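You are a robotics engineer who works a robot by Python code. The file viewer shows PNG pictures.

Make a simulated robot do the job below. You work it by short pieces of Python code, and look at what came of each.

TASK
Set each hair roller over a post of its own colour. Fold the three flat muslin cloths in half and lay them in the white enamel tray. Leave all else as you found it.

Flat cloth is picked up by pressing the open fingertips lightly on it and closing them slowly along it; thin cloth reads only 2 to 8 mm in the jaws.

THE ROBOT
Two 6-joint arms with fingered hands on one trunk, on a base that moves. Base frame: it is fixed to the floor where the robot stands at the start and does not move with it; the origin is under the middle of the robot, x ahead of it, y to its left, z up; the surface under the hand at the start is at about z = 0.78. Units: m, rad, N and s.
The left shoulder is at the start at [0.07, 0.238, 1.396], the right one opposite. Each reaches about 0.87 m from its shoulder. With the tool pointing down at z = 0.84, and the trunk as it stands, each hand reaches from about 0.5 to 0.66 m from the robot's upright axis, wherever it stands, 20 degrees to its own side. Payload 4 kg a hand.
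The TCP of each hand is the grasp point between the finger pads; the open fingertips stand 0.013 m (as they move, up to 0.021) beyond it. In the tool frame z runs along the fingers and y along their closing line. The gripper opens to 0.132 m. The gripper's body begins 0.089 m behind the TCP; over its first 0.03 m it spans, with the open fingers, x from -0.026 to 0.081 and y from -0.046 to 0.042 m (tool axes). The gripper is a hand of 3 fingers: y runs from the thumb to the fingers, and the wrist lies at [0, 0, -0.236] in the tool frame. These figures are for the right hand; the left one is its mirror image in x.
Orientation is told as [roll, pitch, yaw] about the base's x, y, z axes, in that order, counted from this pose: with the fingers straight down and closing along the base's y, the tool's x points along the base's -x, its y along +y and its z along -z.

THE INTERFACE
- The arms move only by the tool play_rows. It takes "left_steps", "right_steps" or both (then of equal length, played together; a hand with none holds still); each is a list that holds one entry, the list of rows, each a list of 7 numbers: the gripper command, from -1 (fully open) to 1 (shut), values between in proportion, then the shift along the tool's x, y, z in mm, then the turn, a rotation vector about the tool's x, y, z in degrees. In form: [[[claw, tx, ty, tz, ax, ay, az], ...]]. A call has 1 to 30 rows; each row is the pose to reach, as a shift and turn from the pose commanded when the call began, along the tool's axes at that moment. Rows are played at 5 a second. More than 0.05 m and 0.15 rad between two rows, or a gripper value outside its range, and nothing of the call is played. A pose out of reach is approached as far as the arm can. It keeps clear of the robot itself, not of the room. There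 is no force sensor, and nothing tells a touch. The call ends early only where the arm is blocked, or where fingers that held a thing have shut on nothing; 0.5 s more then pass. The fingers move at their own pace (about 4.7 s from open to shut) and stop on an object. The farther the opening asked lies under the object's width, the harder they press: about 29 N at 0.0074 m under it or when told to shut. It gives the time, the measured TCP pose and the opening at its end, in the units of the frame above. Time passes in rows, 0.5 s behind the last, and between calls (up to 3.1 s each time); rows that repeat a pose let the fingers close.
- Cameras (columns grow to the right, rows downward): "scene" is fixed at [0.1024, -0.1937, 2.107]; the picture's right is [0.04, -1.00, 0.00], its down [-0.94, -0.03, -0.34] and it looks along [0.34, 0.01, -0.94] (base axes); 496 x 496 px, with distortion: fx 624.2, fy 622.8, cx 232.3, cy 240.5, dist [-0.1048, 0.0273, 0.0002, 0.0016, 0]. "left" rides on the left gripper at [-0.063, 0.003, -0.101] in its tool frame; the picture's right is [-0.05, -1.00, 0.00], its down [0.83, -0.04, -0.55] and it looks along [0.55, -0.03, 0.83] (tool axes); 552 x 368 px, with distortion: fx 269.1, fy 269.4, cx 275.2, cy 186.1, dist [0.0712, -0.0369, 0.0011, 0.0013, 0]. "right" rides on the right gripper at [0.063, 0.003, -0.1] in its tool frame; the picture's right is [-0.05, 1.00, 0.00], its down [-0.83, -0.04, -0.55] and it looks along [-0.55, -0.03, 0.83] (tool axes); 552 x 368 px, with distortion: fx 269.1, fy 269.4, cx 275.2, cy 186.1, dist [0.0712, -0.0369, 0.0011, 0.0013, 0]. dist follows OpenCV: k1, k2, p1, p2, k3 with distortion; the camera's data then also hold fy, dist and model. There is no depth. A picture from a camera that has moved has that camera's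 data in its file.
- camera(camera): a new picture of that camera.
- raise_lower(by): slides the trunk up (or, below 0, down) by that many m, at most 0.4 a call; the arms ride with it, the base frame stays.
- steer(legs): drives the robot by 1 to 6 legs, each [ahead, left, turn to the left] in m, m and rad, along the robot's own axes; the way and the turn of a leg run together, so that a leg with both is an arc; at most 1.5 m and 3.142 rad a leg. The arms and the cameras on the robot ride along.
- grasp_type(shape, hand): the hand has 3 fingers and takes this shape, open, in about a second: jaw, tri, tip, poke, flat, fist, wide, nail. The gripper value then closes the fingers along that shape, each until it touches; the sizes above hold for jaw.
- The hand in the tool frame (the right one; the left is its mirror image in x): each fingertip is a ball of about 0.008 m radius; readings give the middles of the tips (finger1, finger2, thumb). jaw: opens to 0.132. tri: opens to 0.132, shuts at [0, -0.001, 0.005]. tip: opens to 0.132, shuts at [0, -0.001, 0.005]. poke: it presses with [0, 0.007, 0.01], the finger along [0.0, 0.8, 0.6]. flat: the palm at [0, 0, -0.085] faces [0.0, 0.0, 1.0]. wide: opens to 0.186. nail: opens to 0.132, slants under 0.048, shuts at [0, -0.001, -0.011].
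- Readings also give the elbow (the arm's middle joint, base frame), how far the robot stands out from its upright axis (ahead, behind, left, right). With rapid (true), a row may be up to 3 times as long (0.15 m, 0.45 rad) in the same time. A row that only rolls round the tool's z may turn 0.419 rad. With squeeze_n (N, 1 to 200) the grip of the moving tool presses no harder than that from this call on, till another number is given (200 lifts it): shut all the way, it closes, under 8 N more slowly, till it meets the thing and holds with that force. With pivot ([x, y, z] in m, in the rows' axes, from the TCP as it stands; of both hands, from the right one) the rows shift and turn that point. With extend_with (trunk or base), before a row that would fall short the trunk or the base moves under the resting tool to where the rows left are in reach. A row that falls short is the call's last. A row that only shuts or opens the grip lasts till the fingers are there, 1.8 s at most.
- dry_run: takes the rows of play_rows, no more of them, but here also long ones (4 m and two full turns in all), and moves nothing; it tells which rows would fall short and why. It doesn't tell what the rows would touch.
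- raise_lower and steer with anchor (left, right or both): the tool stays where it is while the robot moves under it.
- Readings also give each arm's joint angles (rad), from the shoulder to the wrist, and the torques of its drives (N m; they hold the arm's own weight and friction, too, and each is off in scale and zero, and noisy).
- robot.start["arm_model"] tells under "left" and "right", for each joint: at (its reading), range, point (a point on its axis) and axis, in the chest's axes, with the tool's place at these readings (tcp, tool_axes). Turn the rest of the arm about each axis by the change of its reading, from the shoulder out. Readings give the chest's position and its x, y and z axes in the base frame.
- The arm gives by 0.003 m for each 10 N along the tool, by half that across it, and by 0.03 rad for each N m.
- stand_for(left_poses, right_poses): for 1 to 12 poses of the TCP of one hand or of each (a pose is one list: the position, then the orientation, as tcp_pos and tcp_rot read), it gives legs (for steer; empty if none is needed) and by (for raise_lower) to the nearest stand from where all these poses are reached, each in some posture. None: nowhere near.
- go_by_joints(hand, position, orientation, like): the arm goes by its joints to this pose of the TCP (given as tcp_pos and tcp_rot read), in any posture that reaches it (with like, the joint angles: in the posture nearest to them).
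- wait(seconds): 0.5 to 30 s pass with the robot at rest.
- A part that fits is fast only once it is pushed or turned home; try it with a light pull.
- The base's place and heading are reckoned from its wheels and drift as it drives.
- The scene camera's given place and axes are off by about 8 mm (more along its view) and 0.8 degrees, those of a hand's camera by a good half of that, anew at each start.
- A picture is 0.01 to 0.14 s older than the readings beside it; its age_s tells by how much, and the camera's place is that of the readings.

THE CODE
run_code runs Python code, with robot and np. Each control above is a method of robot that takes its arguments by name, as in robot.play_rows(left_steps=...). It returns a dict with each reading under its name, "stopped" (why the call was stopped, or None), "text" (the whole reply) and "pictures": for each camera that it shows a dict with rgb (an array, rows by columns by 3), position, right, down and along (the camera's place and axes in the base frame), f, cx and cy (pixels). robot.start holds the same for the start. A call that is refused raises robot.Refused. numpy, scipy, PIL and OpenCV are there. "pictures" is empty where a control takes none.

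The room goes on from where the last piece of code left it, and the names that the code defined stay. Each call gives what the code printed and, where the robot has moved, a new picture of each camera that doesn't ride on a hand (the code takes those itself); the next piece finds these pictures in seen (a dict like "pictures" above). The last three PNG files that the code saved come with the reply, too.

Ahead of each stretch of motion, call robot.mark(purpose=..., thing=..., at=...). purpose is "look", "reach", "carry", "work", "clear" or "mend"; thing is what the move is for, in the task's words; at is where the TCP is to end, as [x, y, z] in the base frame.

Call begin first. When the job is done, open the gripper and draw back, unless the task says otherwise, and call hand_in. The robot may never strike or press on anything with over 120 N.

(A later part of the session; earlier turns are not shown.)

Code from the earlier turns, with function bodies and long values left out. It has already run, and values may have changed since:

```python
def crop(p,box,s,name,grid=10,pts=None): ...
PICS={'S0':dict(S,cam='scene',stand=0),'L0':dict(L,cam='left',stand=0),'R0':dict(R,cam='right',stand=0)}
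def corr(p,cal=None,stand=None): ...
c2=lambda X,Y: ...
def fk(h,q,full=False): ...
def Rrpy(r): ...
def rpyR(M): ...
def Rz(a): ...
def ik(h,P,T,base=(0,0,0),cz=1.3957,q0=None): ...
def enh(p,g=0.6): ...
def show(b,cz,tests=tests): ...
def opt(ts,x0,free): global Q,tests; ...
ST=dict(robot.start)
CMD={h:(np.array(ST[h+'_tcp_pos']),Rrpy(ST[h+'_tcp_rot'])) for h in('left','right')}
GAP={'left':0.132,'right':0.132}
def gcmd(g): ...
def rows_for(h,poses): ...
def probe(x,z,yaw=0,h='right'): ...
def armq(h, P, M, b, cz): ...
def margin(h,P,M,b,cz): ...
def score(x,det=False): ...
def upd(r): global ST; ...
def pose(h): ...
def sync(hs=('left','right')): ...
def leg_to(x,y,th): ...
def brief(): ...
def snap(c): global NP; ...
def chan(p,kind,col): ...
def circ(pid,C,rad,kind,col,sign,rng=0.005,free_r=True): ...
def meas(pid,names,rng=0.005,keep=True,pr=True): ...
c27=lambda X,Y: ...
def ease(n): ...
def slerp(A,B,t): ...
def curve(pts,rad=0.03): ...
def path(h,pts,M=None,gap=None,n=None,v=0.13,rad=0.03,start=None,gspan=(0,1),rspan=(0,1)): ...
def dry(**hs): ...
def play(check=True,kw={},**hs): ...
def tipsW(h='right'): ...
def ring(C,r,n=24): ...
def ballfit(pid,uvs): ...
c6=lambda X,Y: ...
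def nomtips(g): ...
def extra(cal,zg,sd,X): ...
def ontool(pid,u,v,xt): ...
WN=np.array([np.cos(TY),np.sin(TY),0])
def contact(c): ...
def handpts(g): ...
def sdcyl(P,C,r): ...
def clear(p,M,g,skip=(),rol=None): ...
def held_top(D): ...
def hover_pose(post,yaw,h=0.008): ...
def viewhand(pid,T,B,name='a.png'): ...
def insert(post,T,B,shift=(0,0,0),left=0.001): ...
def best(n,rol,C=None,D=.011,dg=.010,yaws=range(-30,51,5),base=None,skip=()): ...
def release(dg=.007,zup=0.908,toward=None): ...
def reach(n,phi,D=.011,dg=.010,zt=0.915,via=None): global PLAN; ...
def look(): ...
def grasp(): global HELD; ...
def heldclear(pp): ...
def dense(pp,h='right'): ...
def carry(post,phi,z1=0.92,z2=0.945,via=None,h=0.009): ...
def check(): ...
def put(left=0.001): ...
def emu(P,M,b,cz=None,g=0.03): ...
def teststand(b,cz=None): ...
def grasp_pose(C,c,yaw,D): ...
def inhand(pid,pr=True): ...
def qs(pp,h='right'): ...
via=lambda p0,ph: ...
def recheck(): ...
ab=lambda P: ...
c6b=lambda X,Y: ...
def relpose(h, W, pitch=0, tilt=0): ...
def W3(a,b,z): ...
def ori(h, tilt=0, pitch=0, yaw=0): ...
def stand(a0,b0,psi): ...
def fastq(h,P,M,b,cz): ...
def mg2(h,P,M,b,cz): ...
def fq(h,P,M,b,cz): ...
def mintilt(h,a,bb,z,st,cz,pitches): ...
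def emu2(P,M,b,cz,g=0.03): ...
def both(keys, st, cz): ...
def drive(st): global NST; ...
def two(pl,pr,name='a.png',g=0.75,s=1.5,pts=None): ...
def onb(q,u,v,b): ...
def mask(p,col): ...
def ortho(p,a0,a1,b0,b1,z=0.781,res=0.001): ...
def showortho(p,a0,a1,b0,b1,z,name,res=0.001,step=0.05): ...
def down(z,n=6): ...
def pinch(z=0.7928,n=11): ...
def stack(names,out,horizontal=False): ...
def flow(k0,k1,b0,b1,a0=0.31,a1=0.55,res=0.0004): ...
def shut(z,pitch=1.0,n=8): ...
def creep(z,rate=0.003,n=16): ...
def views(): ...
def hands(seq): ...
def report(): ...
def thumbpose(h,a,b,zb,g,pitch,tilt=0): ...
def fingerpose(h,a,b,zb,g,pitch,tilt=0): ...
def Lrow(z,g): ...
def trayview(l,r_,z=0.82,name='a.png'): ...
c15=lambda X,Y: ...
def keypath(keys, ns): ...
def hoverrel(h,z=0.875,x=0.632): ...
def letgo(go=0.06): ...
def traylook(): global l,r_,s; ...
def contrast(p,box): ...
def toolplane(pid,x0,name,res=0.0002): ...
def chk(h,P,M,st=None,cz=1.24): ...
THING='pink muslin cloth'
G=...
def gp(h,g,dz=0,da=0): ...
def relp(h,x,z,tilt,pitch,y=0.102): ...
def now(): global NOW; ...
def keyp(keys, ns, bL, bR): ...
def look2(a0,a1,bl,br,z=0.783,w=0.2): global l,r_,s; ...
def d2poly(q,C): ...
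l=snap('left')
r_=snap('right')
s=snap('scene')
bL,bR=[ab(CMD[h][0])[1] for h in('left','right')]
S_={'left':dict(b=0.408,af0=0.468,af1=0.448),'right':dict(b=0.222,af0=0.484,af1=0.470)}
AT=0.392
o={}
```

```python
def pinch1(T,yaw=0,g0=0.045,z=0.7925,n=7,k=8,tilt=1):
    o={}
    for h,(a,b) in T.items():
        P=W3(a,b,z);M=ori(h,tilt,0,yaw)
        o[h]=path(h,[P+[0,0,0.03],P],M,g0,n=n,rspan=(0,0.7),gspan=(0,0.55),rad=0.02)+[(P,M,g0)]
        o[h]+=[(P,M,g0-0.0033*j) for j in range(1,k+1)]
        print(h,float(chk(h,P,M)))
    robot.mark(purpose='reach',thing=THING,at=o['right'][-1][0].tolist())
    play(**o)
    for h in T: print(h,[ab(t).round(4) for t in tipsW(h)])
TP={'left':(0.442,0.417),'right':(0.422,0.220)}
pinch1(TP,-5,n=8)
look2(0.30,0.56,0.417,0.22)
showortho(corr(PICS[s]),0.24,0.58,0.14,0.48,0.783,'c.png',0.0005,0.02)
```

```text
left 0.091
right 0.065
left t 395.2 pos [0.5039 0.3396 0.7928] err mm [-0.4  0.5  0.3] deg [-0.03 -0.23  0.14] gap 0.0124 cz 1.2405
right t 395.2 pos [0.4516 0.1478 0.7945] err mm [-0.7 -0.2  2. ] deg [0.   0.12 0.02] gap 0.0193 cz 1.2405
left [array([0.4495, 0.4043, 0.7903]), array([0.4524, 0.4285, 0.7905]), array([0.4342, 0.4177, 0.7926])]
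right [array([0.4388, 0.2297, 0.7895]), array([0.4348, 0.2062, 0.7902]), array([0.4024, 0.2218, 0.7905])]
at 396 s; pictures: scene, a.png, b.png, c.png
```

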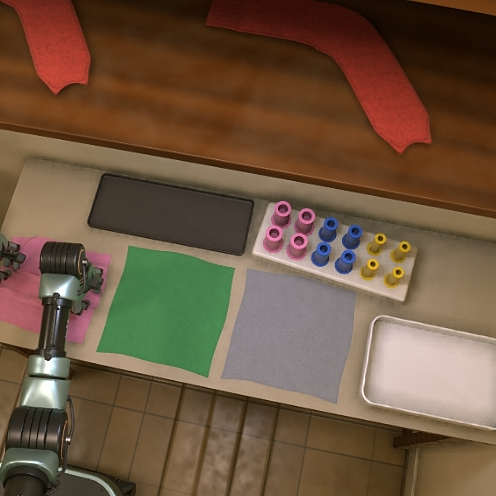

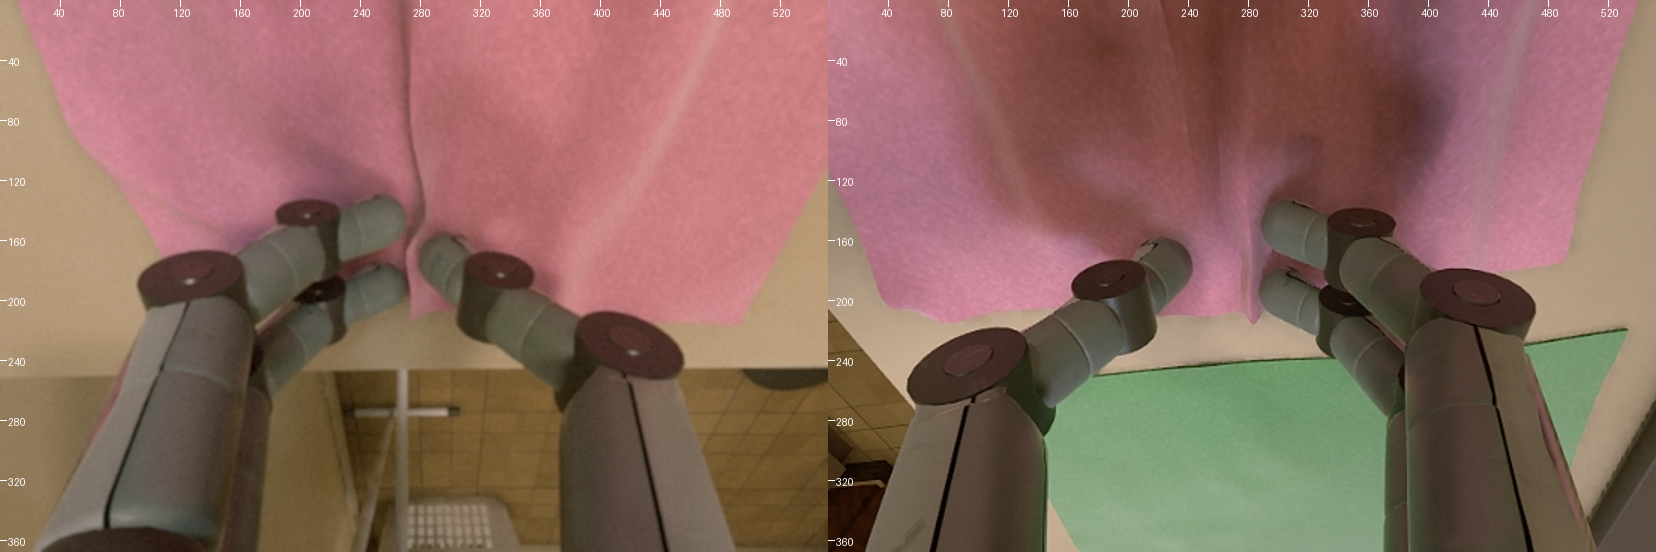

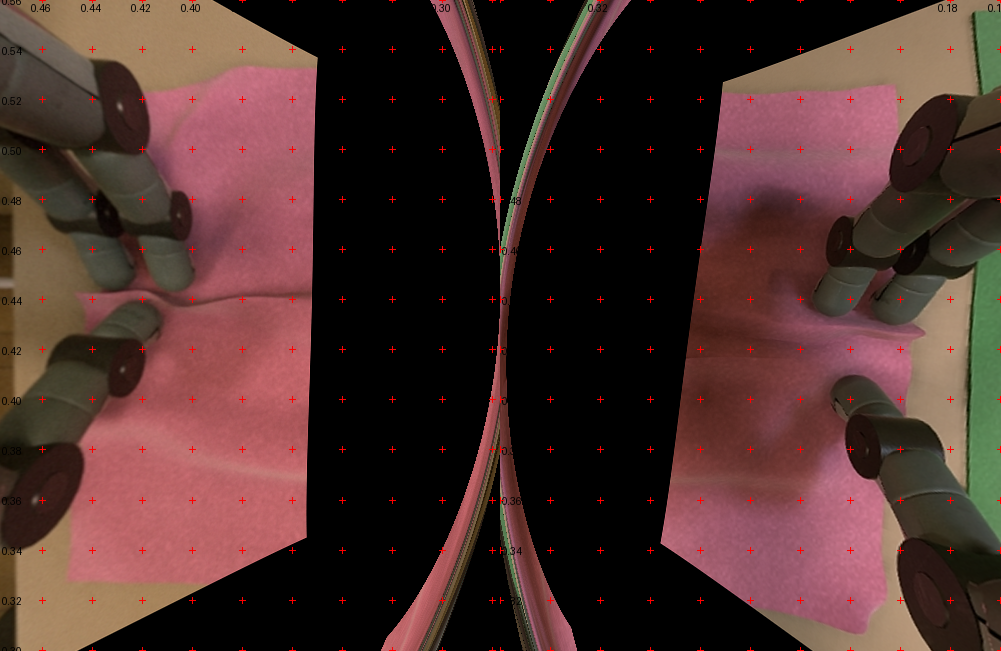

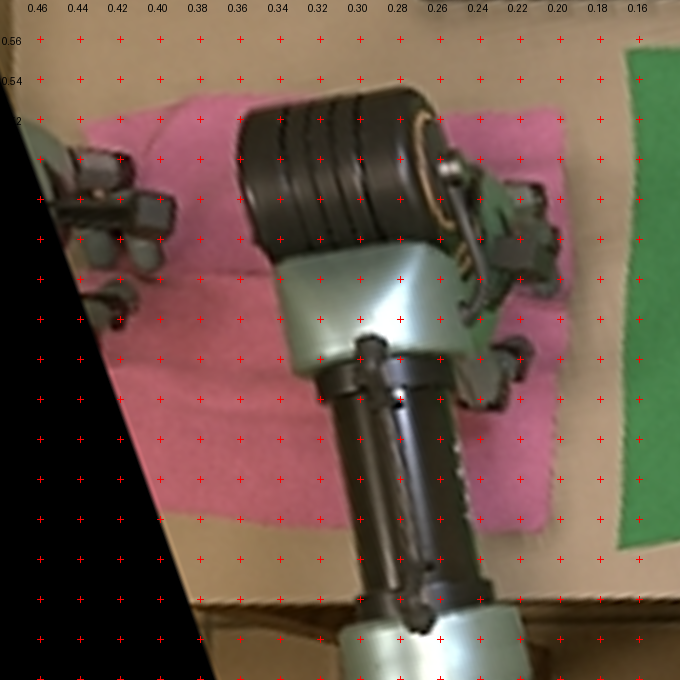

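```python
def pinch2(dz={'left':0.002,'right':0.002},da={'left':0,'right':0},up=0.035,k=6,nl=6):
    o={}
    for h in('left','right'):
        p,M=CMD[h];g=GAP[h]
        o[h]=[(p,M,g)]+[(p+[0,0,dz[h]*j/k]+WN*da[h]*j/k,M,max(0,g-0.0033*j)) for j in range(1,k+1)]
        q=o[h][-1][0];o[h]+=[(q+[0,0,0.0004],M,0),(q+[0,0,0.001],M,0)]
        o[h]+=path(h,[q+[0,0,up]],M,0,n=nl,start=o[h][-1])
    robot.mark(purpose='work',thing=THING,at=o['right'][-1][0].tolist())
    play(**o)
pinch2(dz={'left':0.0008,'right':0.002},da={'left':0,'right':0.002})
look2(0.30,0.56,0.417,0.22)
showortho(corr(PICS[s]),0.24,0.58,0.14,0.48,0.783,'c.png',0.0005,0.02)
```

```text
left t 400.6 pos [0.5038 0.3389 0.8282] err mm [-0.5 -0.2 -0.1] deg [-0.11 -0.09  0.14] gap 0.0041 cz 1.2405
right t 400.6 pos [0.4541 0.1476 0.8297] err mm [-0.2 -0.1  0.2] deg [0.03 0.23 0.03] gap 0.0038 cz 1.2405
at 401 s; pictures: scene, a.png, b.png, c.png
```

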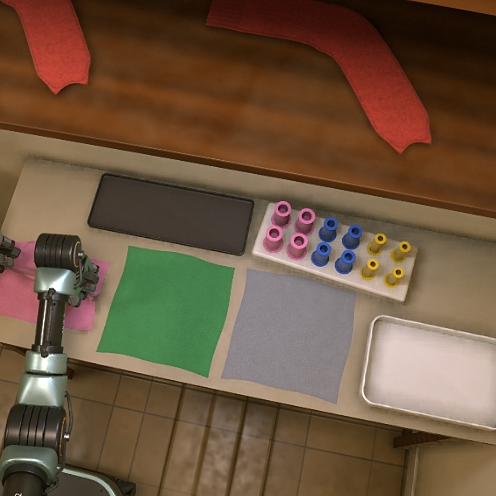

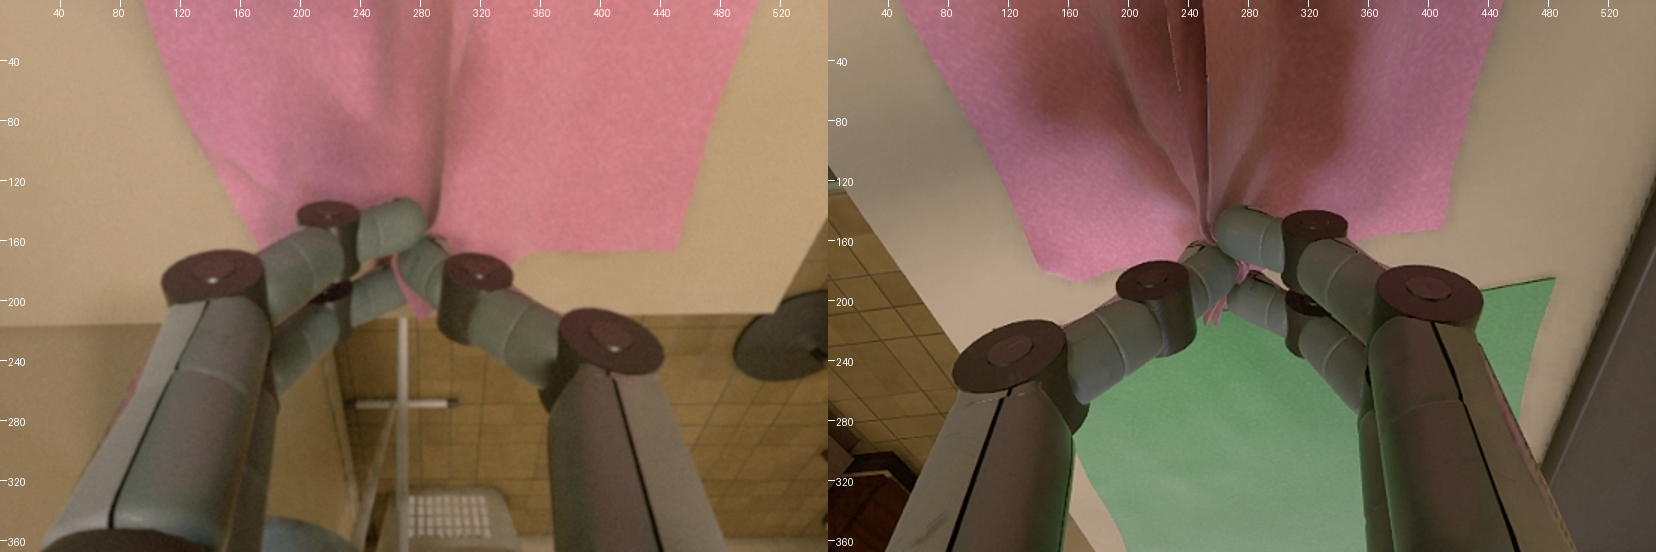

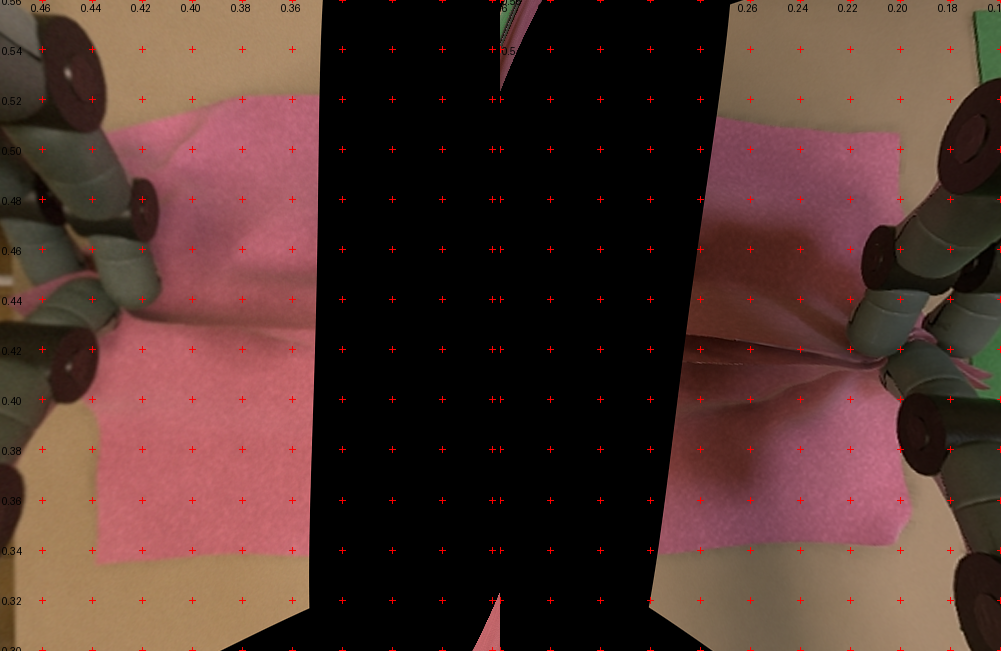

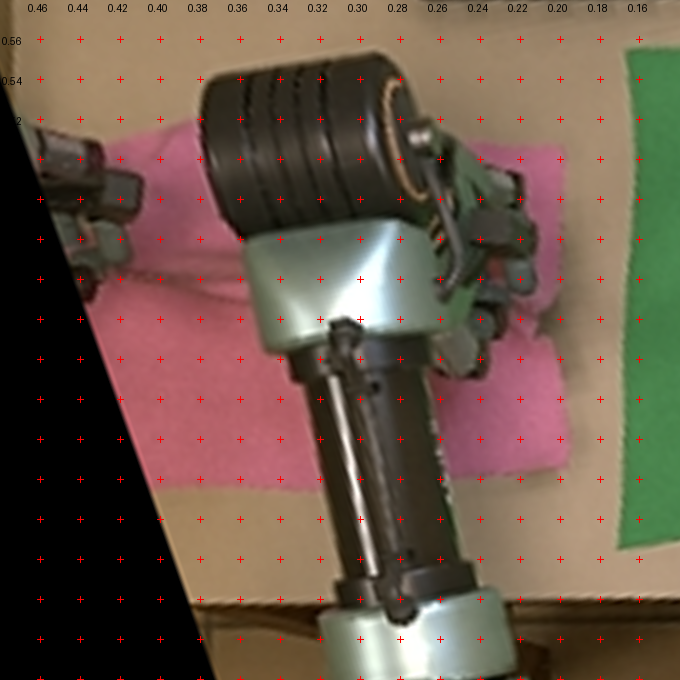

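```python
def liftcarry(y=0.099):
    o={}
    for h in CMD:
        P,M=relp(h,0.675,0.975,4,12,y)
        o[h]=path(h,[CMD[h][0]+[0,0,0.08],P],M,0,n=11,rad=0.05,rspan=(0.2,1))
    robot.mark(purpose='work',thing=THING,at=o['right'][-1][0].tolist())
    play(**o)
print(np.linalg.norm(CMD['left'][0]-CMD['right'][0]))
liftcarry()
TST=stand(-0.232,-0.348,-17.5)
robot.mark(purpose='carry',thing=THING,at=W3(0.385,-0.648,0.975).tolist())
drive(TST);now()
for h in CMD: print(h,ab(CMD[h][0]).round(4),ST[h+'_finger_gap'])
l=snap('left');r_=snap('right');s=snap('scene');two(l,r_,'c.png')
trayview(l,r_);crop(PICS[s],(346,280,496,440),6,'b.png',10)
```

```text
0.1978242654478969
left t 403.3 pos [0.5382 0.3463 0.9748] err mm [-0.7  0.1 -0.2] deg [ 0.23  0.19 -0.05] gap 0.004 cz 1.2405
right t 403.3 pos [0.5064 0.1507 0.9752] err mm [-0.4 -0.2  0.2] deg [0.13 0.21 0.14] gap 0.0038 cz 1.2405
t 407.8 base a,b [-0.2306 -0.3363] psi -18.2 stopped None
left [ 0.44   -0.4521  0.9747] 0.0038
right [ 0.3787 -0.6402  0.975 ] 0.0038
at 408 s; pictures: scene, c.png, a.png, b.png
```

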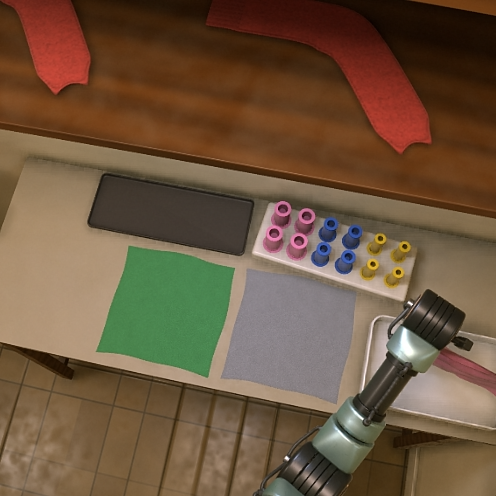

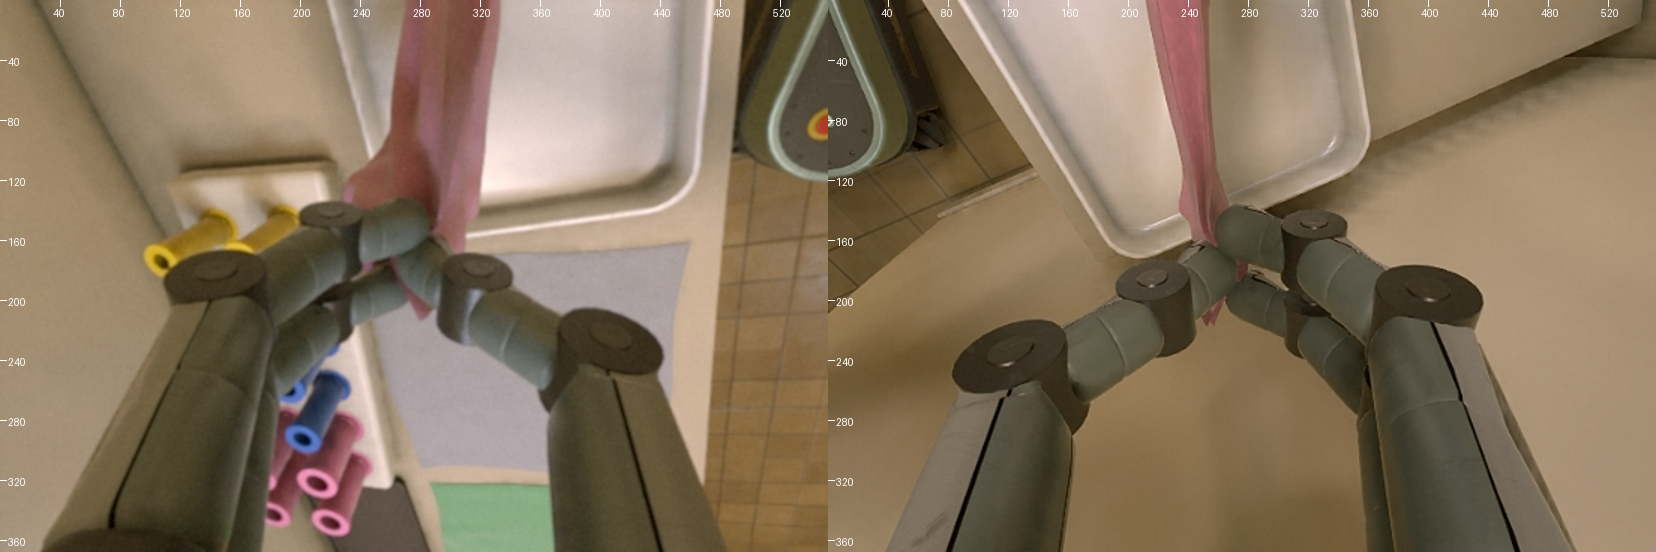

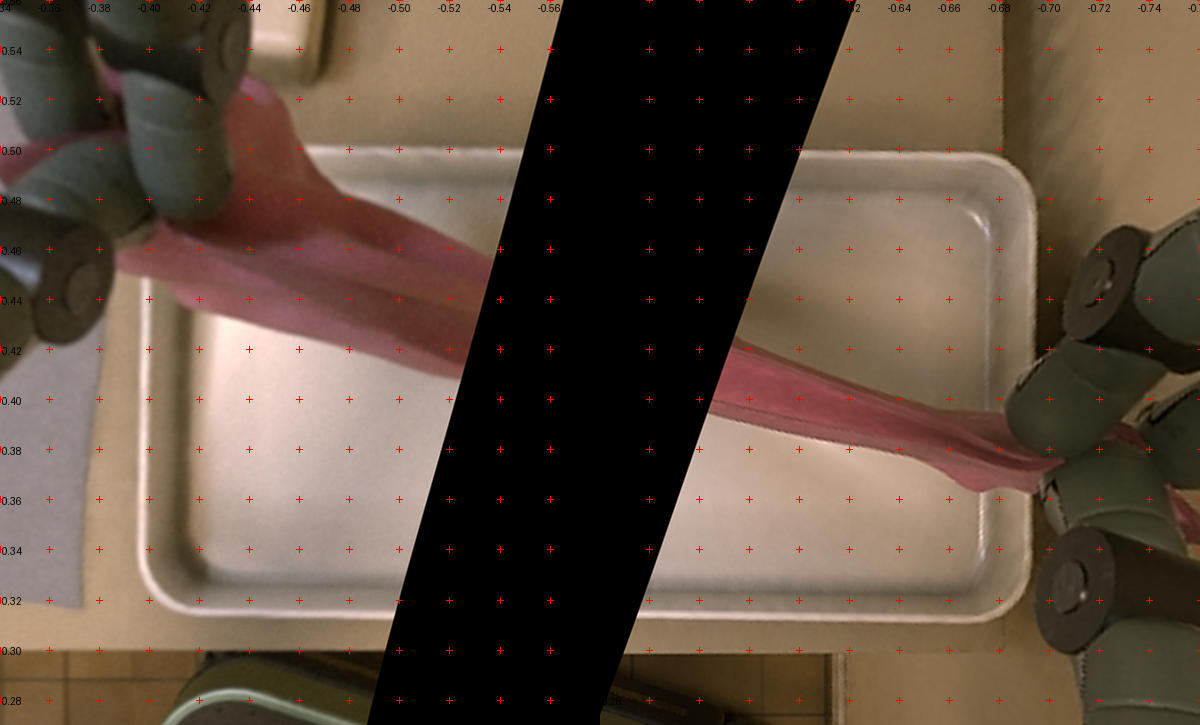

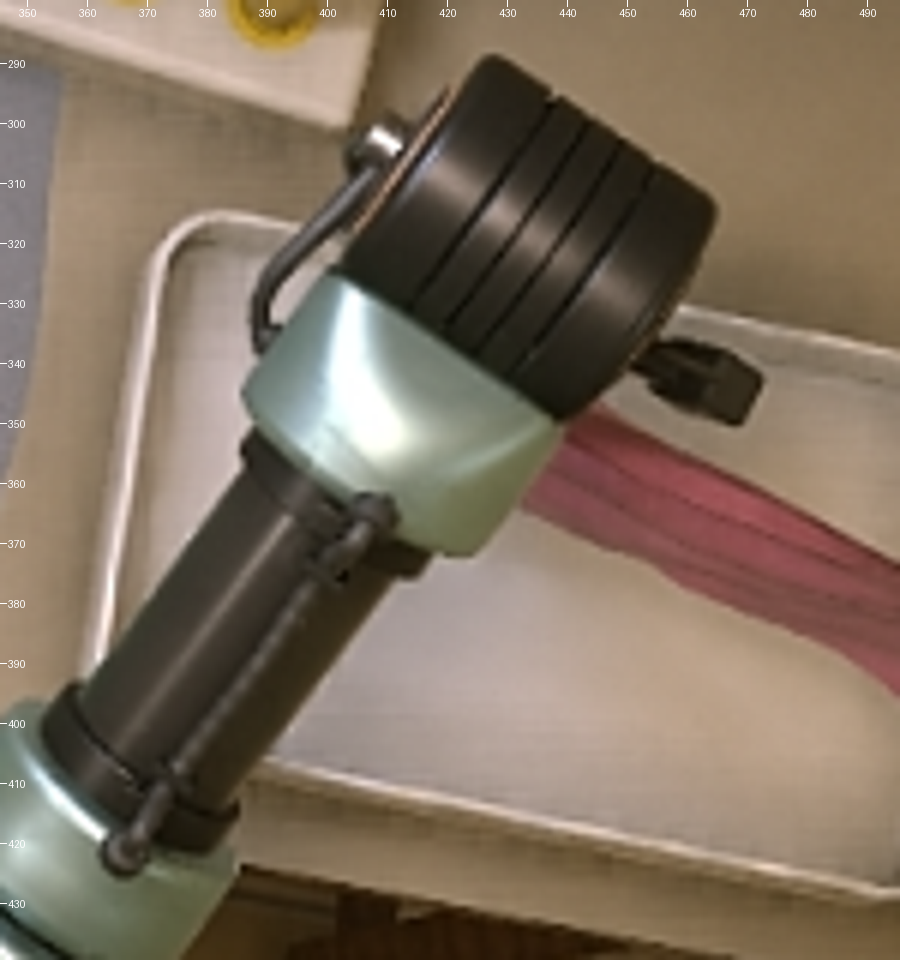

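```python
def laykeys(TB,HS=0.099,dz=0.0,af=0.356,da=0.0):
    K={'right':[(0.505+da,0.965,-1,29),(0.52+da,0.935,-1,36),(0.52+da,0.902,-1,40),(0.46+da,0.878,-1,25),(0.41,0.842+dz/2,-1,16),(0.38,0.816+dz,-1,12),(af,0.804+dz,-1,10)],
       'left':[(0.51+da,0.968,6,16),(0.517+da,0.94,6,19),(0.517+da,0.91,6,21),(0.46+da,0.882,10,12),(0.41,0.843+dz/2,14,6),(0.38,0.816+dz,17,3),(af,0.804+dz,20,2)]}
    ns=[8,2,3,5,4,3,3];o={}
    for h,s_ in(('right',-1),('left',1)):
        KK=[(*CMD[h],0)]+[(W3(k[0],TB+s_*HS,k[1]),ori(h,k[2],k[3]),0) for k in K[h]]
        T=np.r_[0,np.cumsum(ns)];N=int(T[-1]);o[h]=[]
        u=np.arange(1,N+1)/N;u=0.7*u+0.3*ease(N)
        for t in u*N:
            j=min(np.searchsorted(T,t-1e-9,side='left')-1,len(ns)-1);f=(t-T[j])/ns[j];A,B=KK[j],KK[j+1]
            o[h].append((A[0]+(B[0]-A[0])*f,slerp(A[1],B[1],f),0))
        print(h,[float(chk(h,*k[:2])) for k in KK[1:]])
    return o
o=laykeys(-0.545)
print(max(np.linalg.norm(a[0]-b[0]) for a,b in zip(o['left'],o['right'])),dry(**o))
```

```text
right [0.048, 0.068, 0.087, 0.12, 0.093, 0.072, 0.049]
left [0.172, 0.175, 0.157, 0.116, 0.072, 0.048, 0.021]
0.1981778737240791 True
at 408 s; pictures: scene
```

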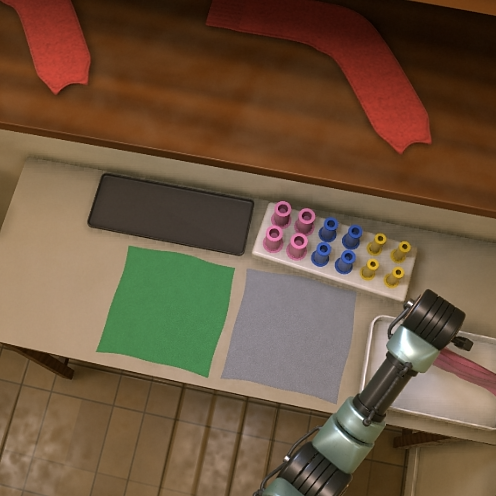

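```python
robot.mark(purpose='carry',thing=THING,at=o['right'][-1][0].tolist())
play(**o)
traylook()
showortho(corr(PICS[s]),0.28,0.54,-0.74,-0.36,0.79,'c.png',0.0004,0.02)
```

```text
right t 414.1 pos [ 0.2457 -0.6933  0.8048] err mm [-0.2  0.3  0.8] deg [-0.23 -0.04 -0.1 ] gap 0.0038 cz 1.2405
left t 414.1 pos [ 0.2779 -0.4979  0.8048] err mm [-0.3  0.3  0.8] deg [ 0.21 -0.08 -0.17] gap 0.0034 cz 1.2405
at 416 s; pictures: scene, a.png, b.png, c.png
```

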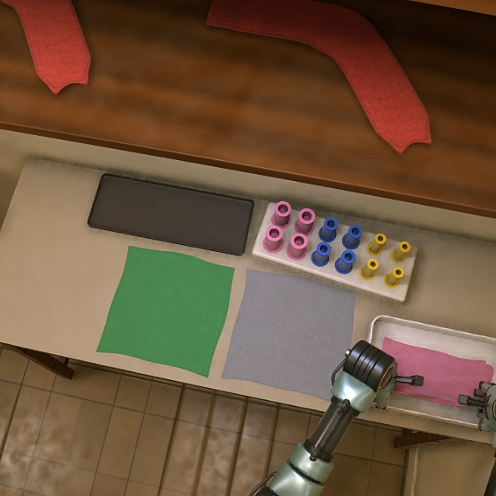

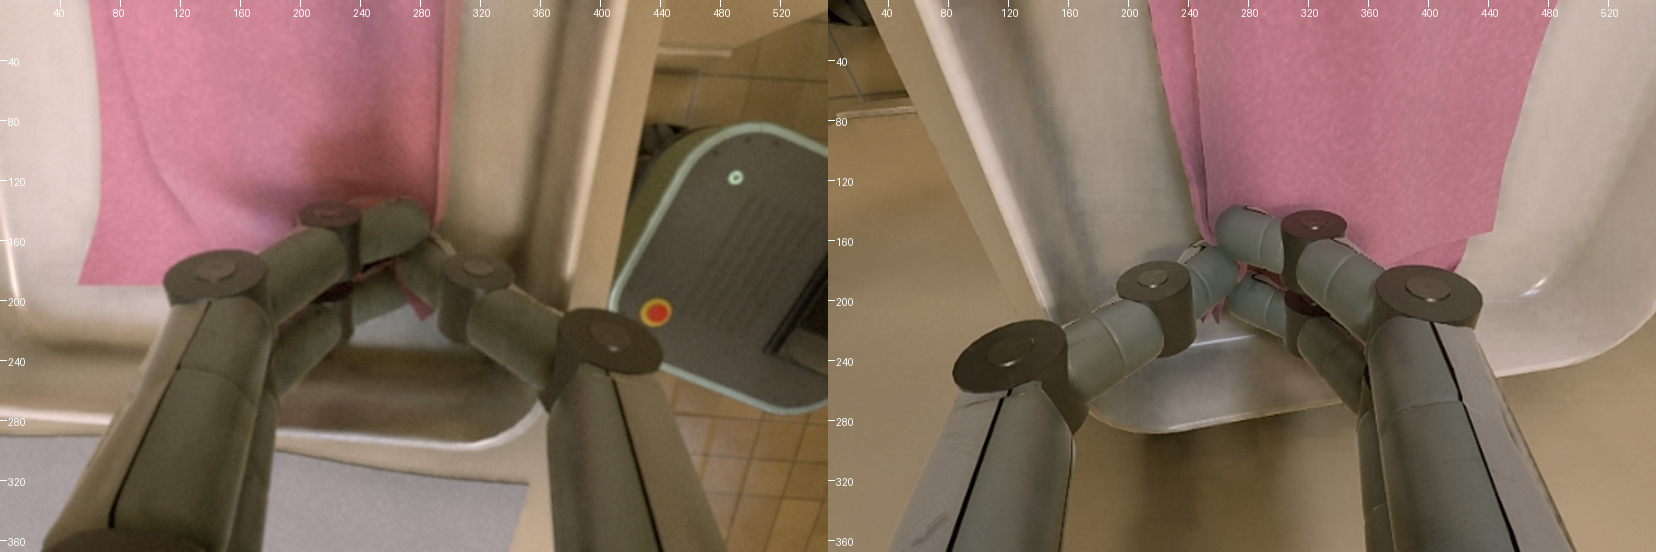

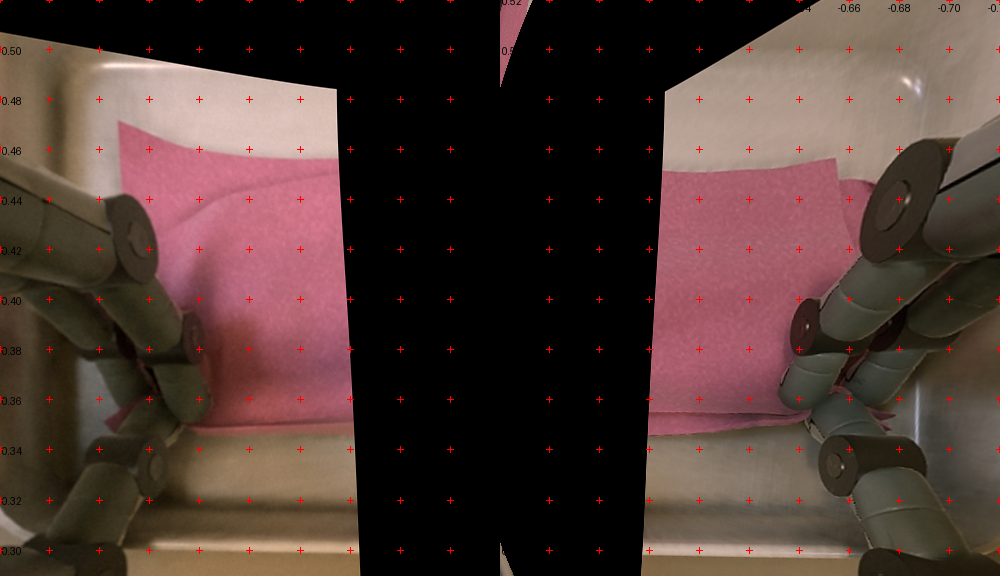

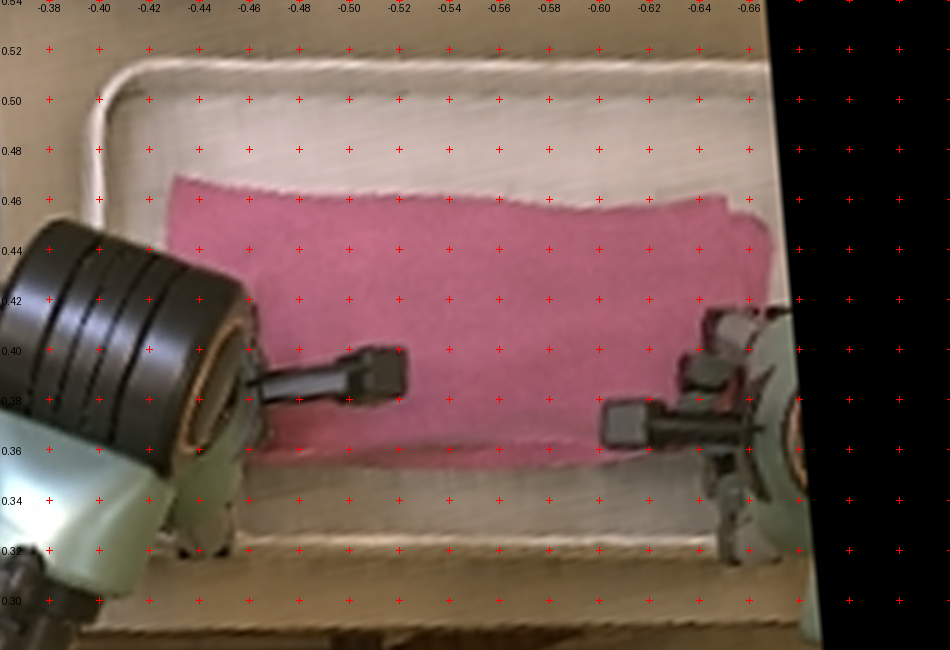

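```python
letgo(0.045)
traylook()
showortho(corr(PICS[s]),0.28,0.54,-0.74,-0.36,0.79,'c.png',0.0004,0.02)
```

```text
left t 420.1 pos [ 0.3239 -0.4978  0.8746] err mm [ 0.   0.7 -0.4] deg [-0.    0.    0.05] gap 0.0439 cz 1.2405
right t 420.1 pos [ 0.2312 -0.6754  0.8756] err mm [0.1 0.3 0.6] deg [ 0.  -0.   0.1] gap 0.0437 cz 1.2405
at 420 s; pictures: scene, a.png, b.png, c.png
```

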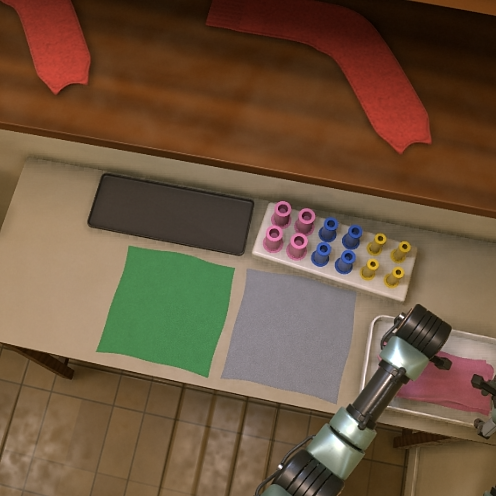

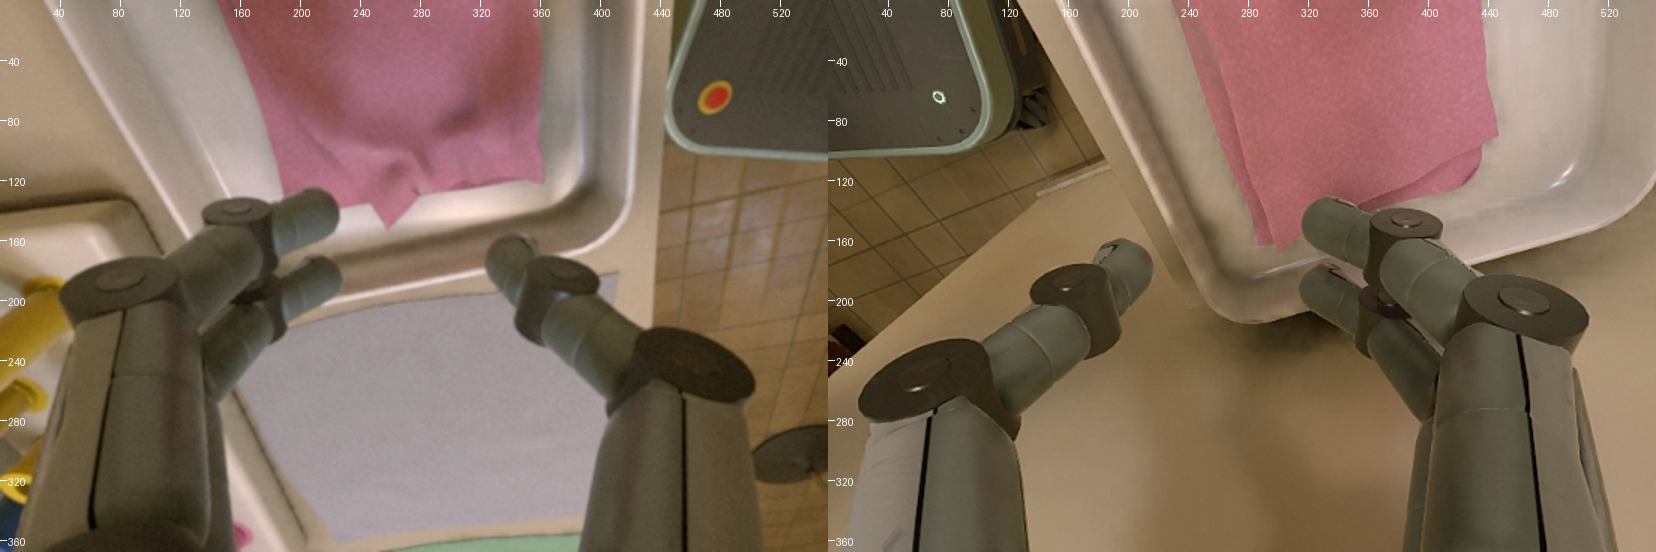

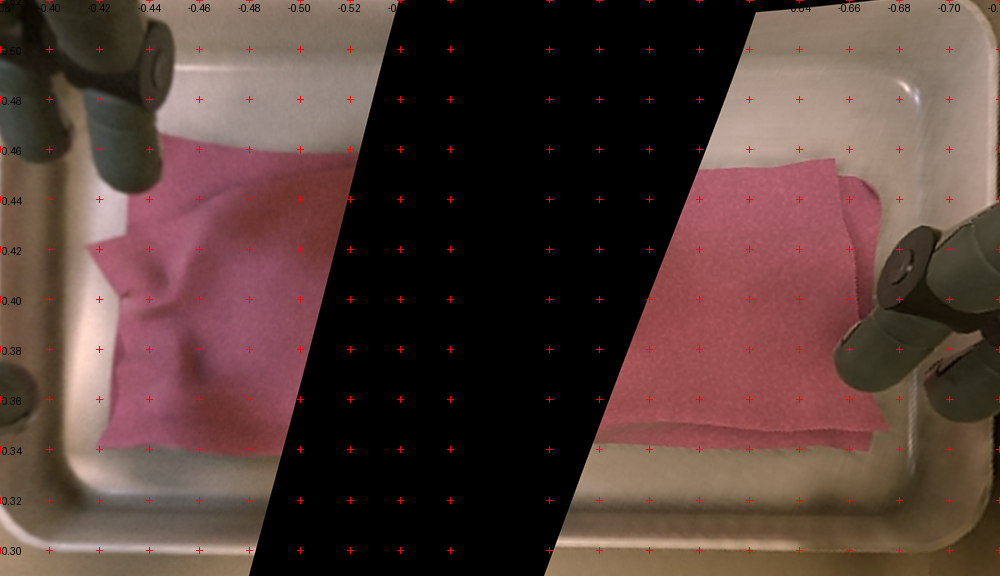

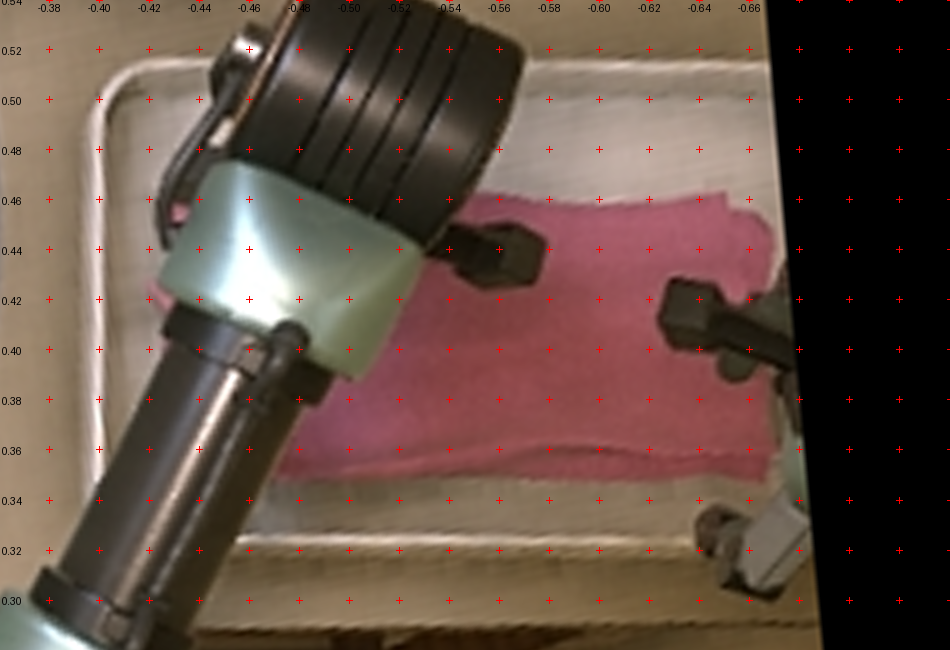

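```python
AT=0.362;B=-0.438;g0=0.038
def tp(g,dz=0): return thumbpose('left',AT,B,0.7846+dz,g,2.2*0.055/(g+0.017),2)
P=tp(g0)
L_=path('left',[P[0]+[0,0,0.03],P[0]],P[1],g0,n=8,rspan=(0,0.7),gspan=(0,0.4),rad=0.02)+[P]
L_+=[tp(g0+0.004*k) for k in range(1,6)]
print([float(chk('left',*p[:2])) for p in L_[::3]])
robot.mark(purpose='mend',thing=THING,at=L_[-1][0].tolist())
play(left=L_)
print([ab(t).round(4) for t in tipsW('left')])
l=snap('left');crop(enh(PICS[l],0.8),(60,0,460,260),3,'a.png',20)
showortho(corr(PICS[l]),0.31,0.51,-0.52,-0.38,0.789,'b.png',0.0003,0.02)
```

```text
[0.069, 0.031, 0.024, 0.031, 0.051]
left t 423.4 pos [ 0.3233 -0.497   0.8012] err mm [0.4 0.4 2.5] deg [-0.13  0.32 -0.06] gap 0.0612 cz 1.2405
[array([ 0.436 , -0.4492,  0.7968]), array([ 0.4366, -0.4252,  0.7973]), array([ 0.3582, -0.4371,  0.7962])]
at 423 s; pictures: scene, a.png, b.png
```

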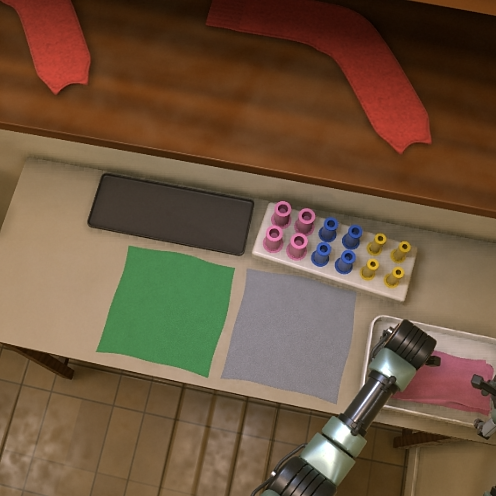

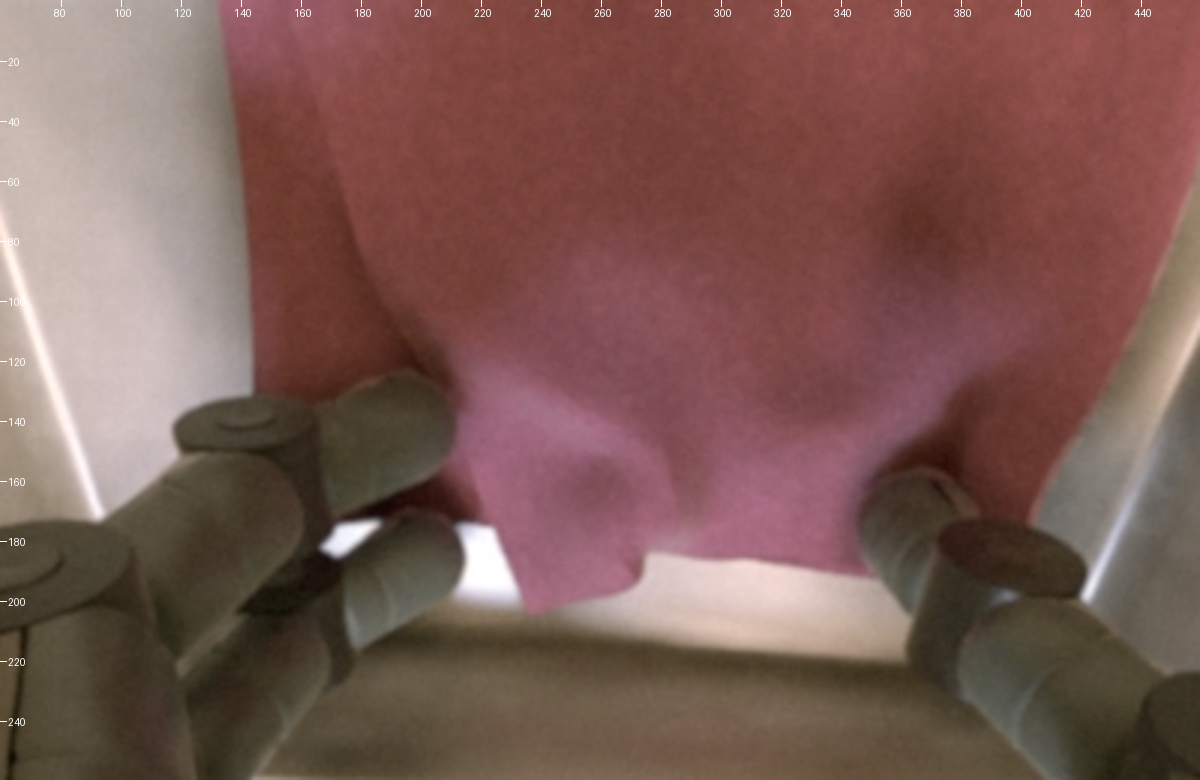

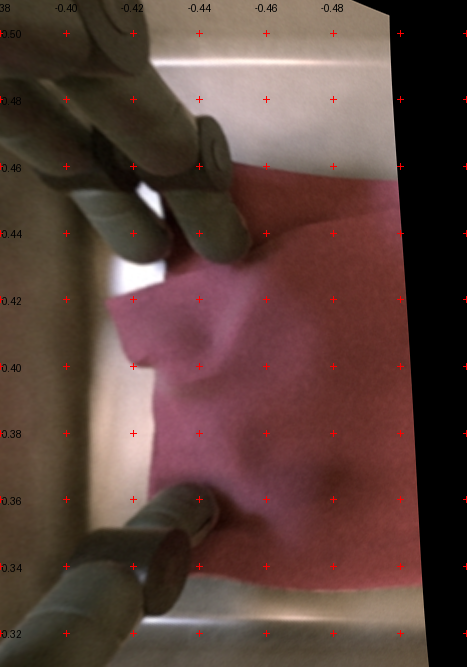

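```python
P,Mh=hoverrel('left')
L_=path('left',[CMD['left'][0]+[0,0,0.045],P],Mh,0.045,n=7,rad=0.025,gspan=(0.3,1),rspan=(0.3,1))
robot.mark(purpose='clear',thing=THING,at=P.tolist())
play(left=L_)
l=snap('left');showortho(corr(PICS[l]),0.31,0.51,-0.52,-0.38,0.789,'c.png',0.0003,0.02)
THING='grey muslin cloth'
robot.mark(purpose='reach',thing=THING,at=W3(0.432,-0.332,0.875).tolist())
drive(stand(-0.20,-0.231,0));now()
for h in CMD: print(h,ab(CMD[h][0]).round(4))
look2(0.28,0.59,-0.13,-0.33,z=0.782)
```

```text
left t 425.3 pos [ 0.3237 -0.4983  0.8754] err mm [-0.2  0.2  0.4] deg [-0.16  0.08 -0.07] gap 0.0436 cz 1.2405
t 427.3 base a,b [-0.1964 -0.2324] psi -0.04 stopped None
left [ 0.4314 -0.1287  0.875 ]
right [ 0.4323 -0.3287  0.8755]
at 427 s; pictures: scene, c.png, a.png, b.png
```

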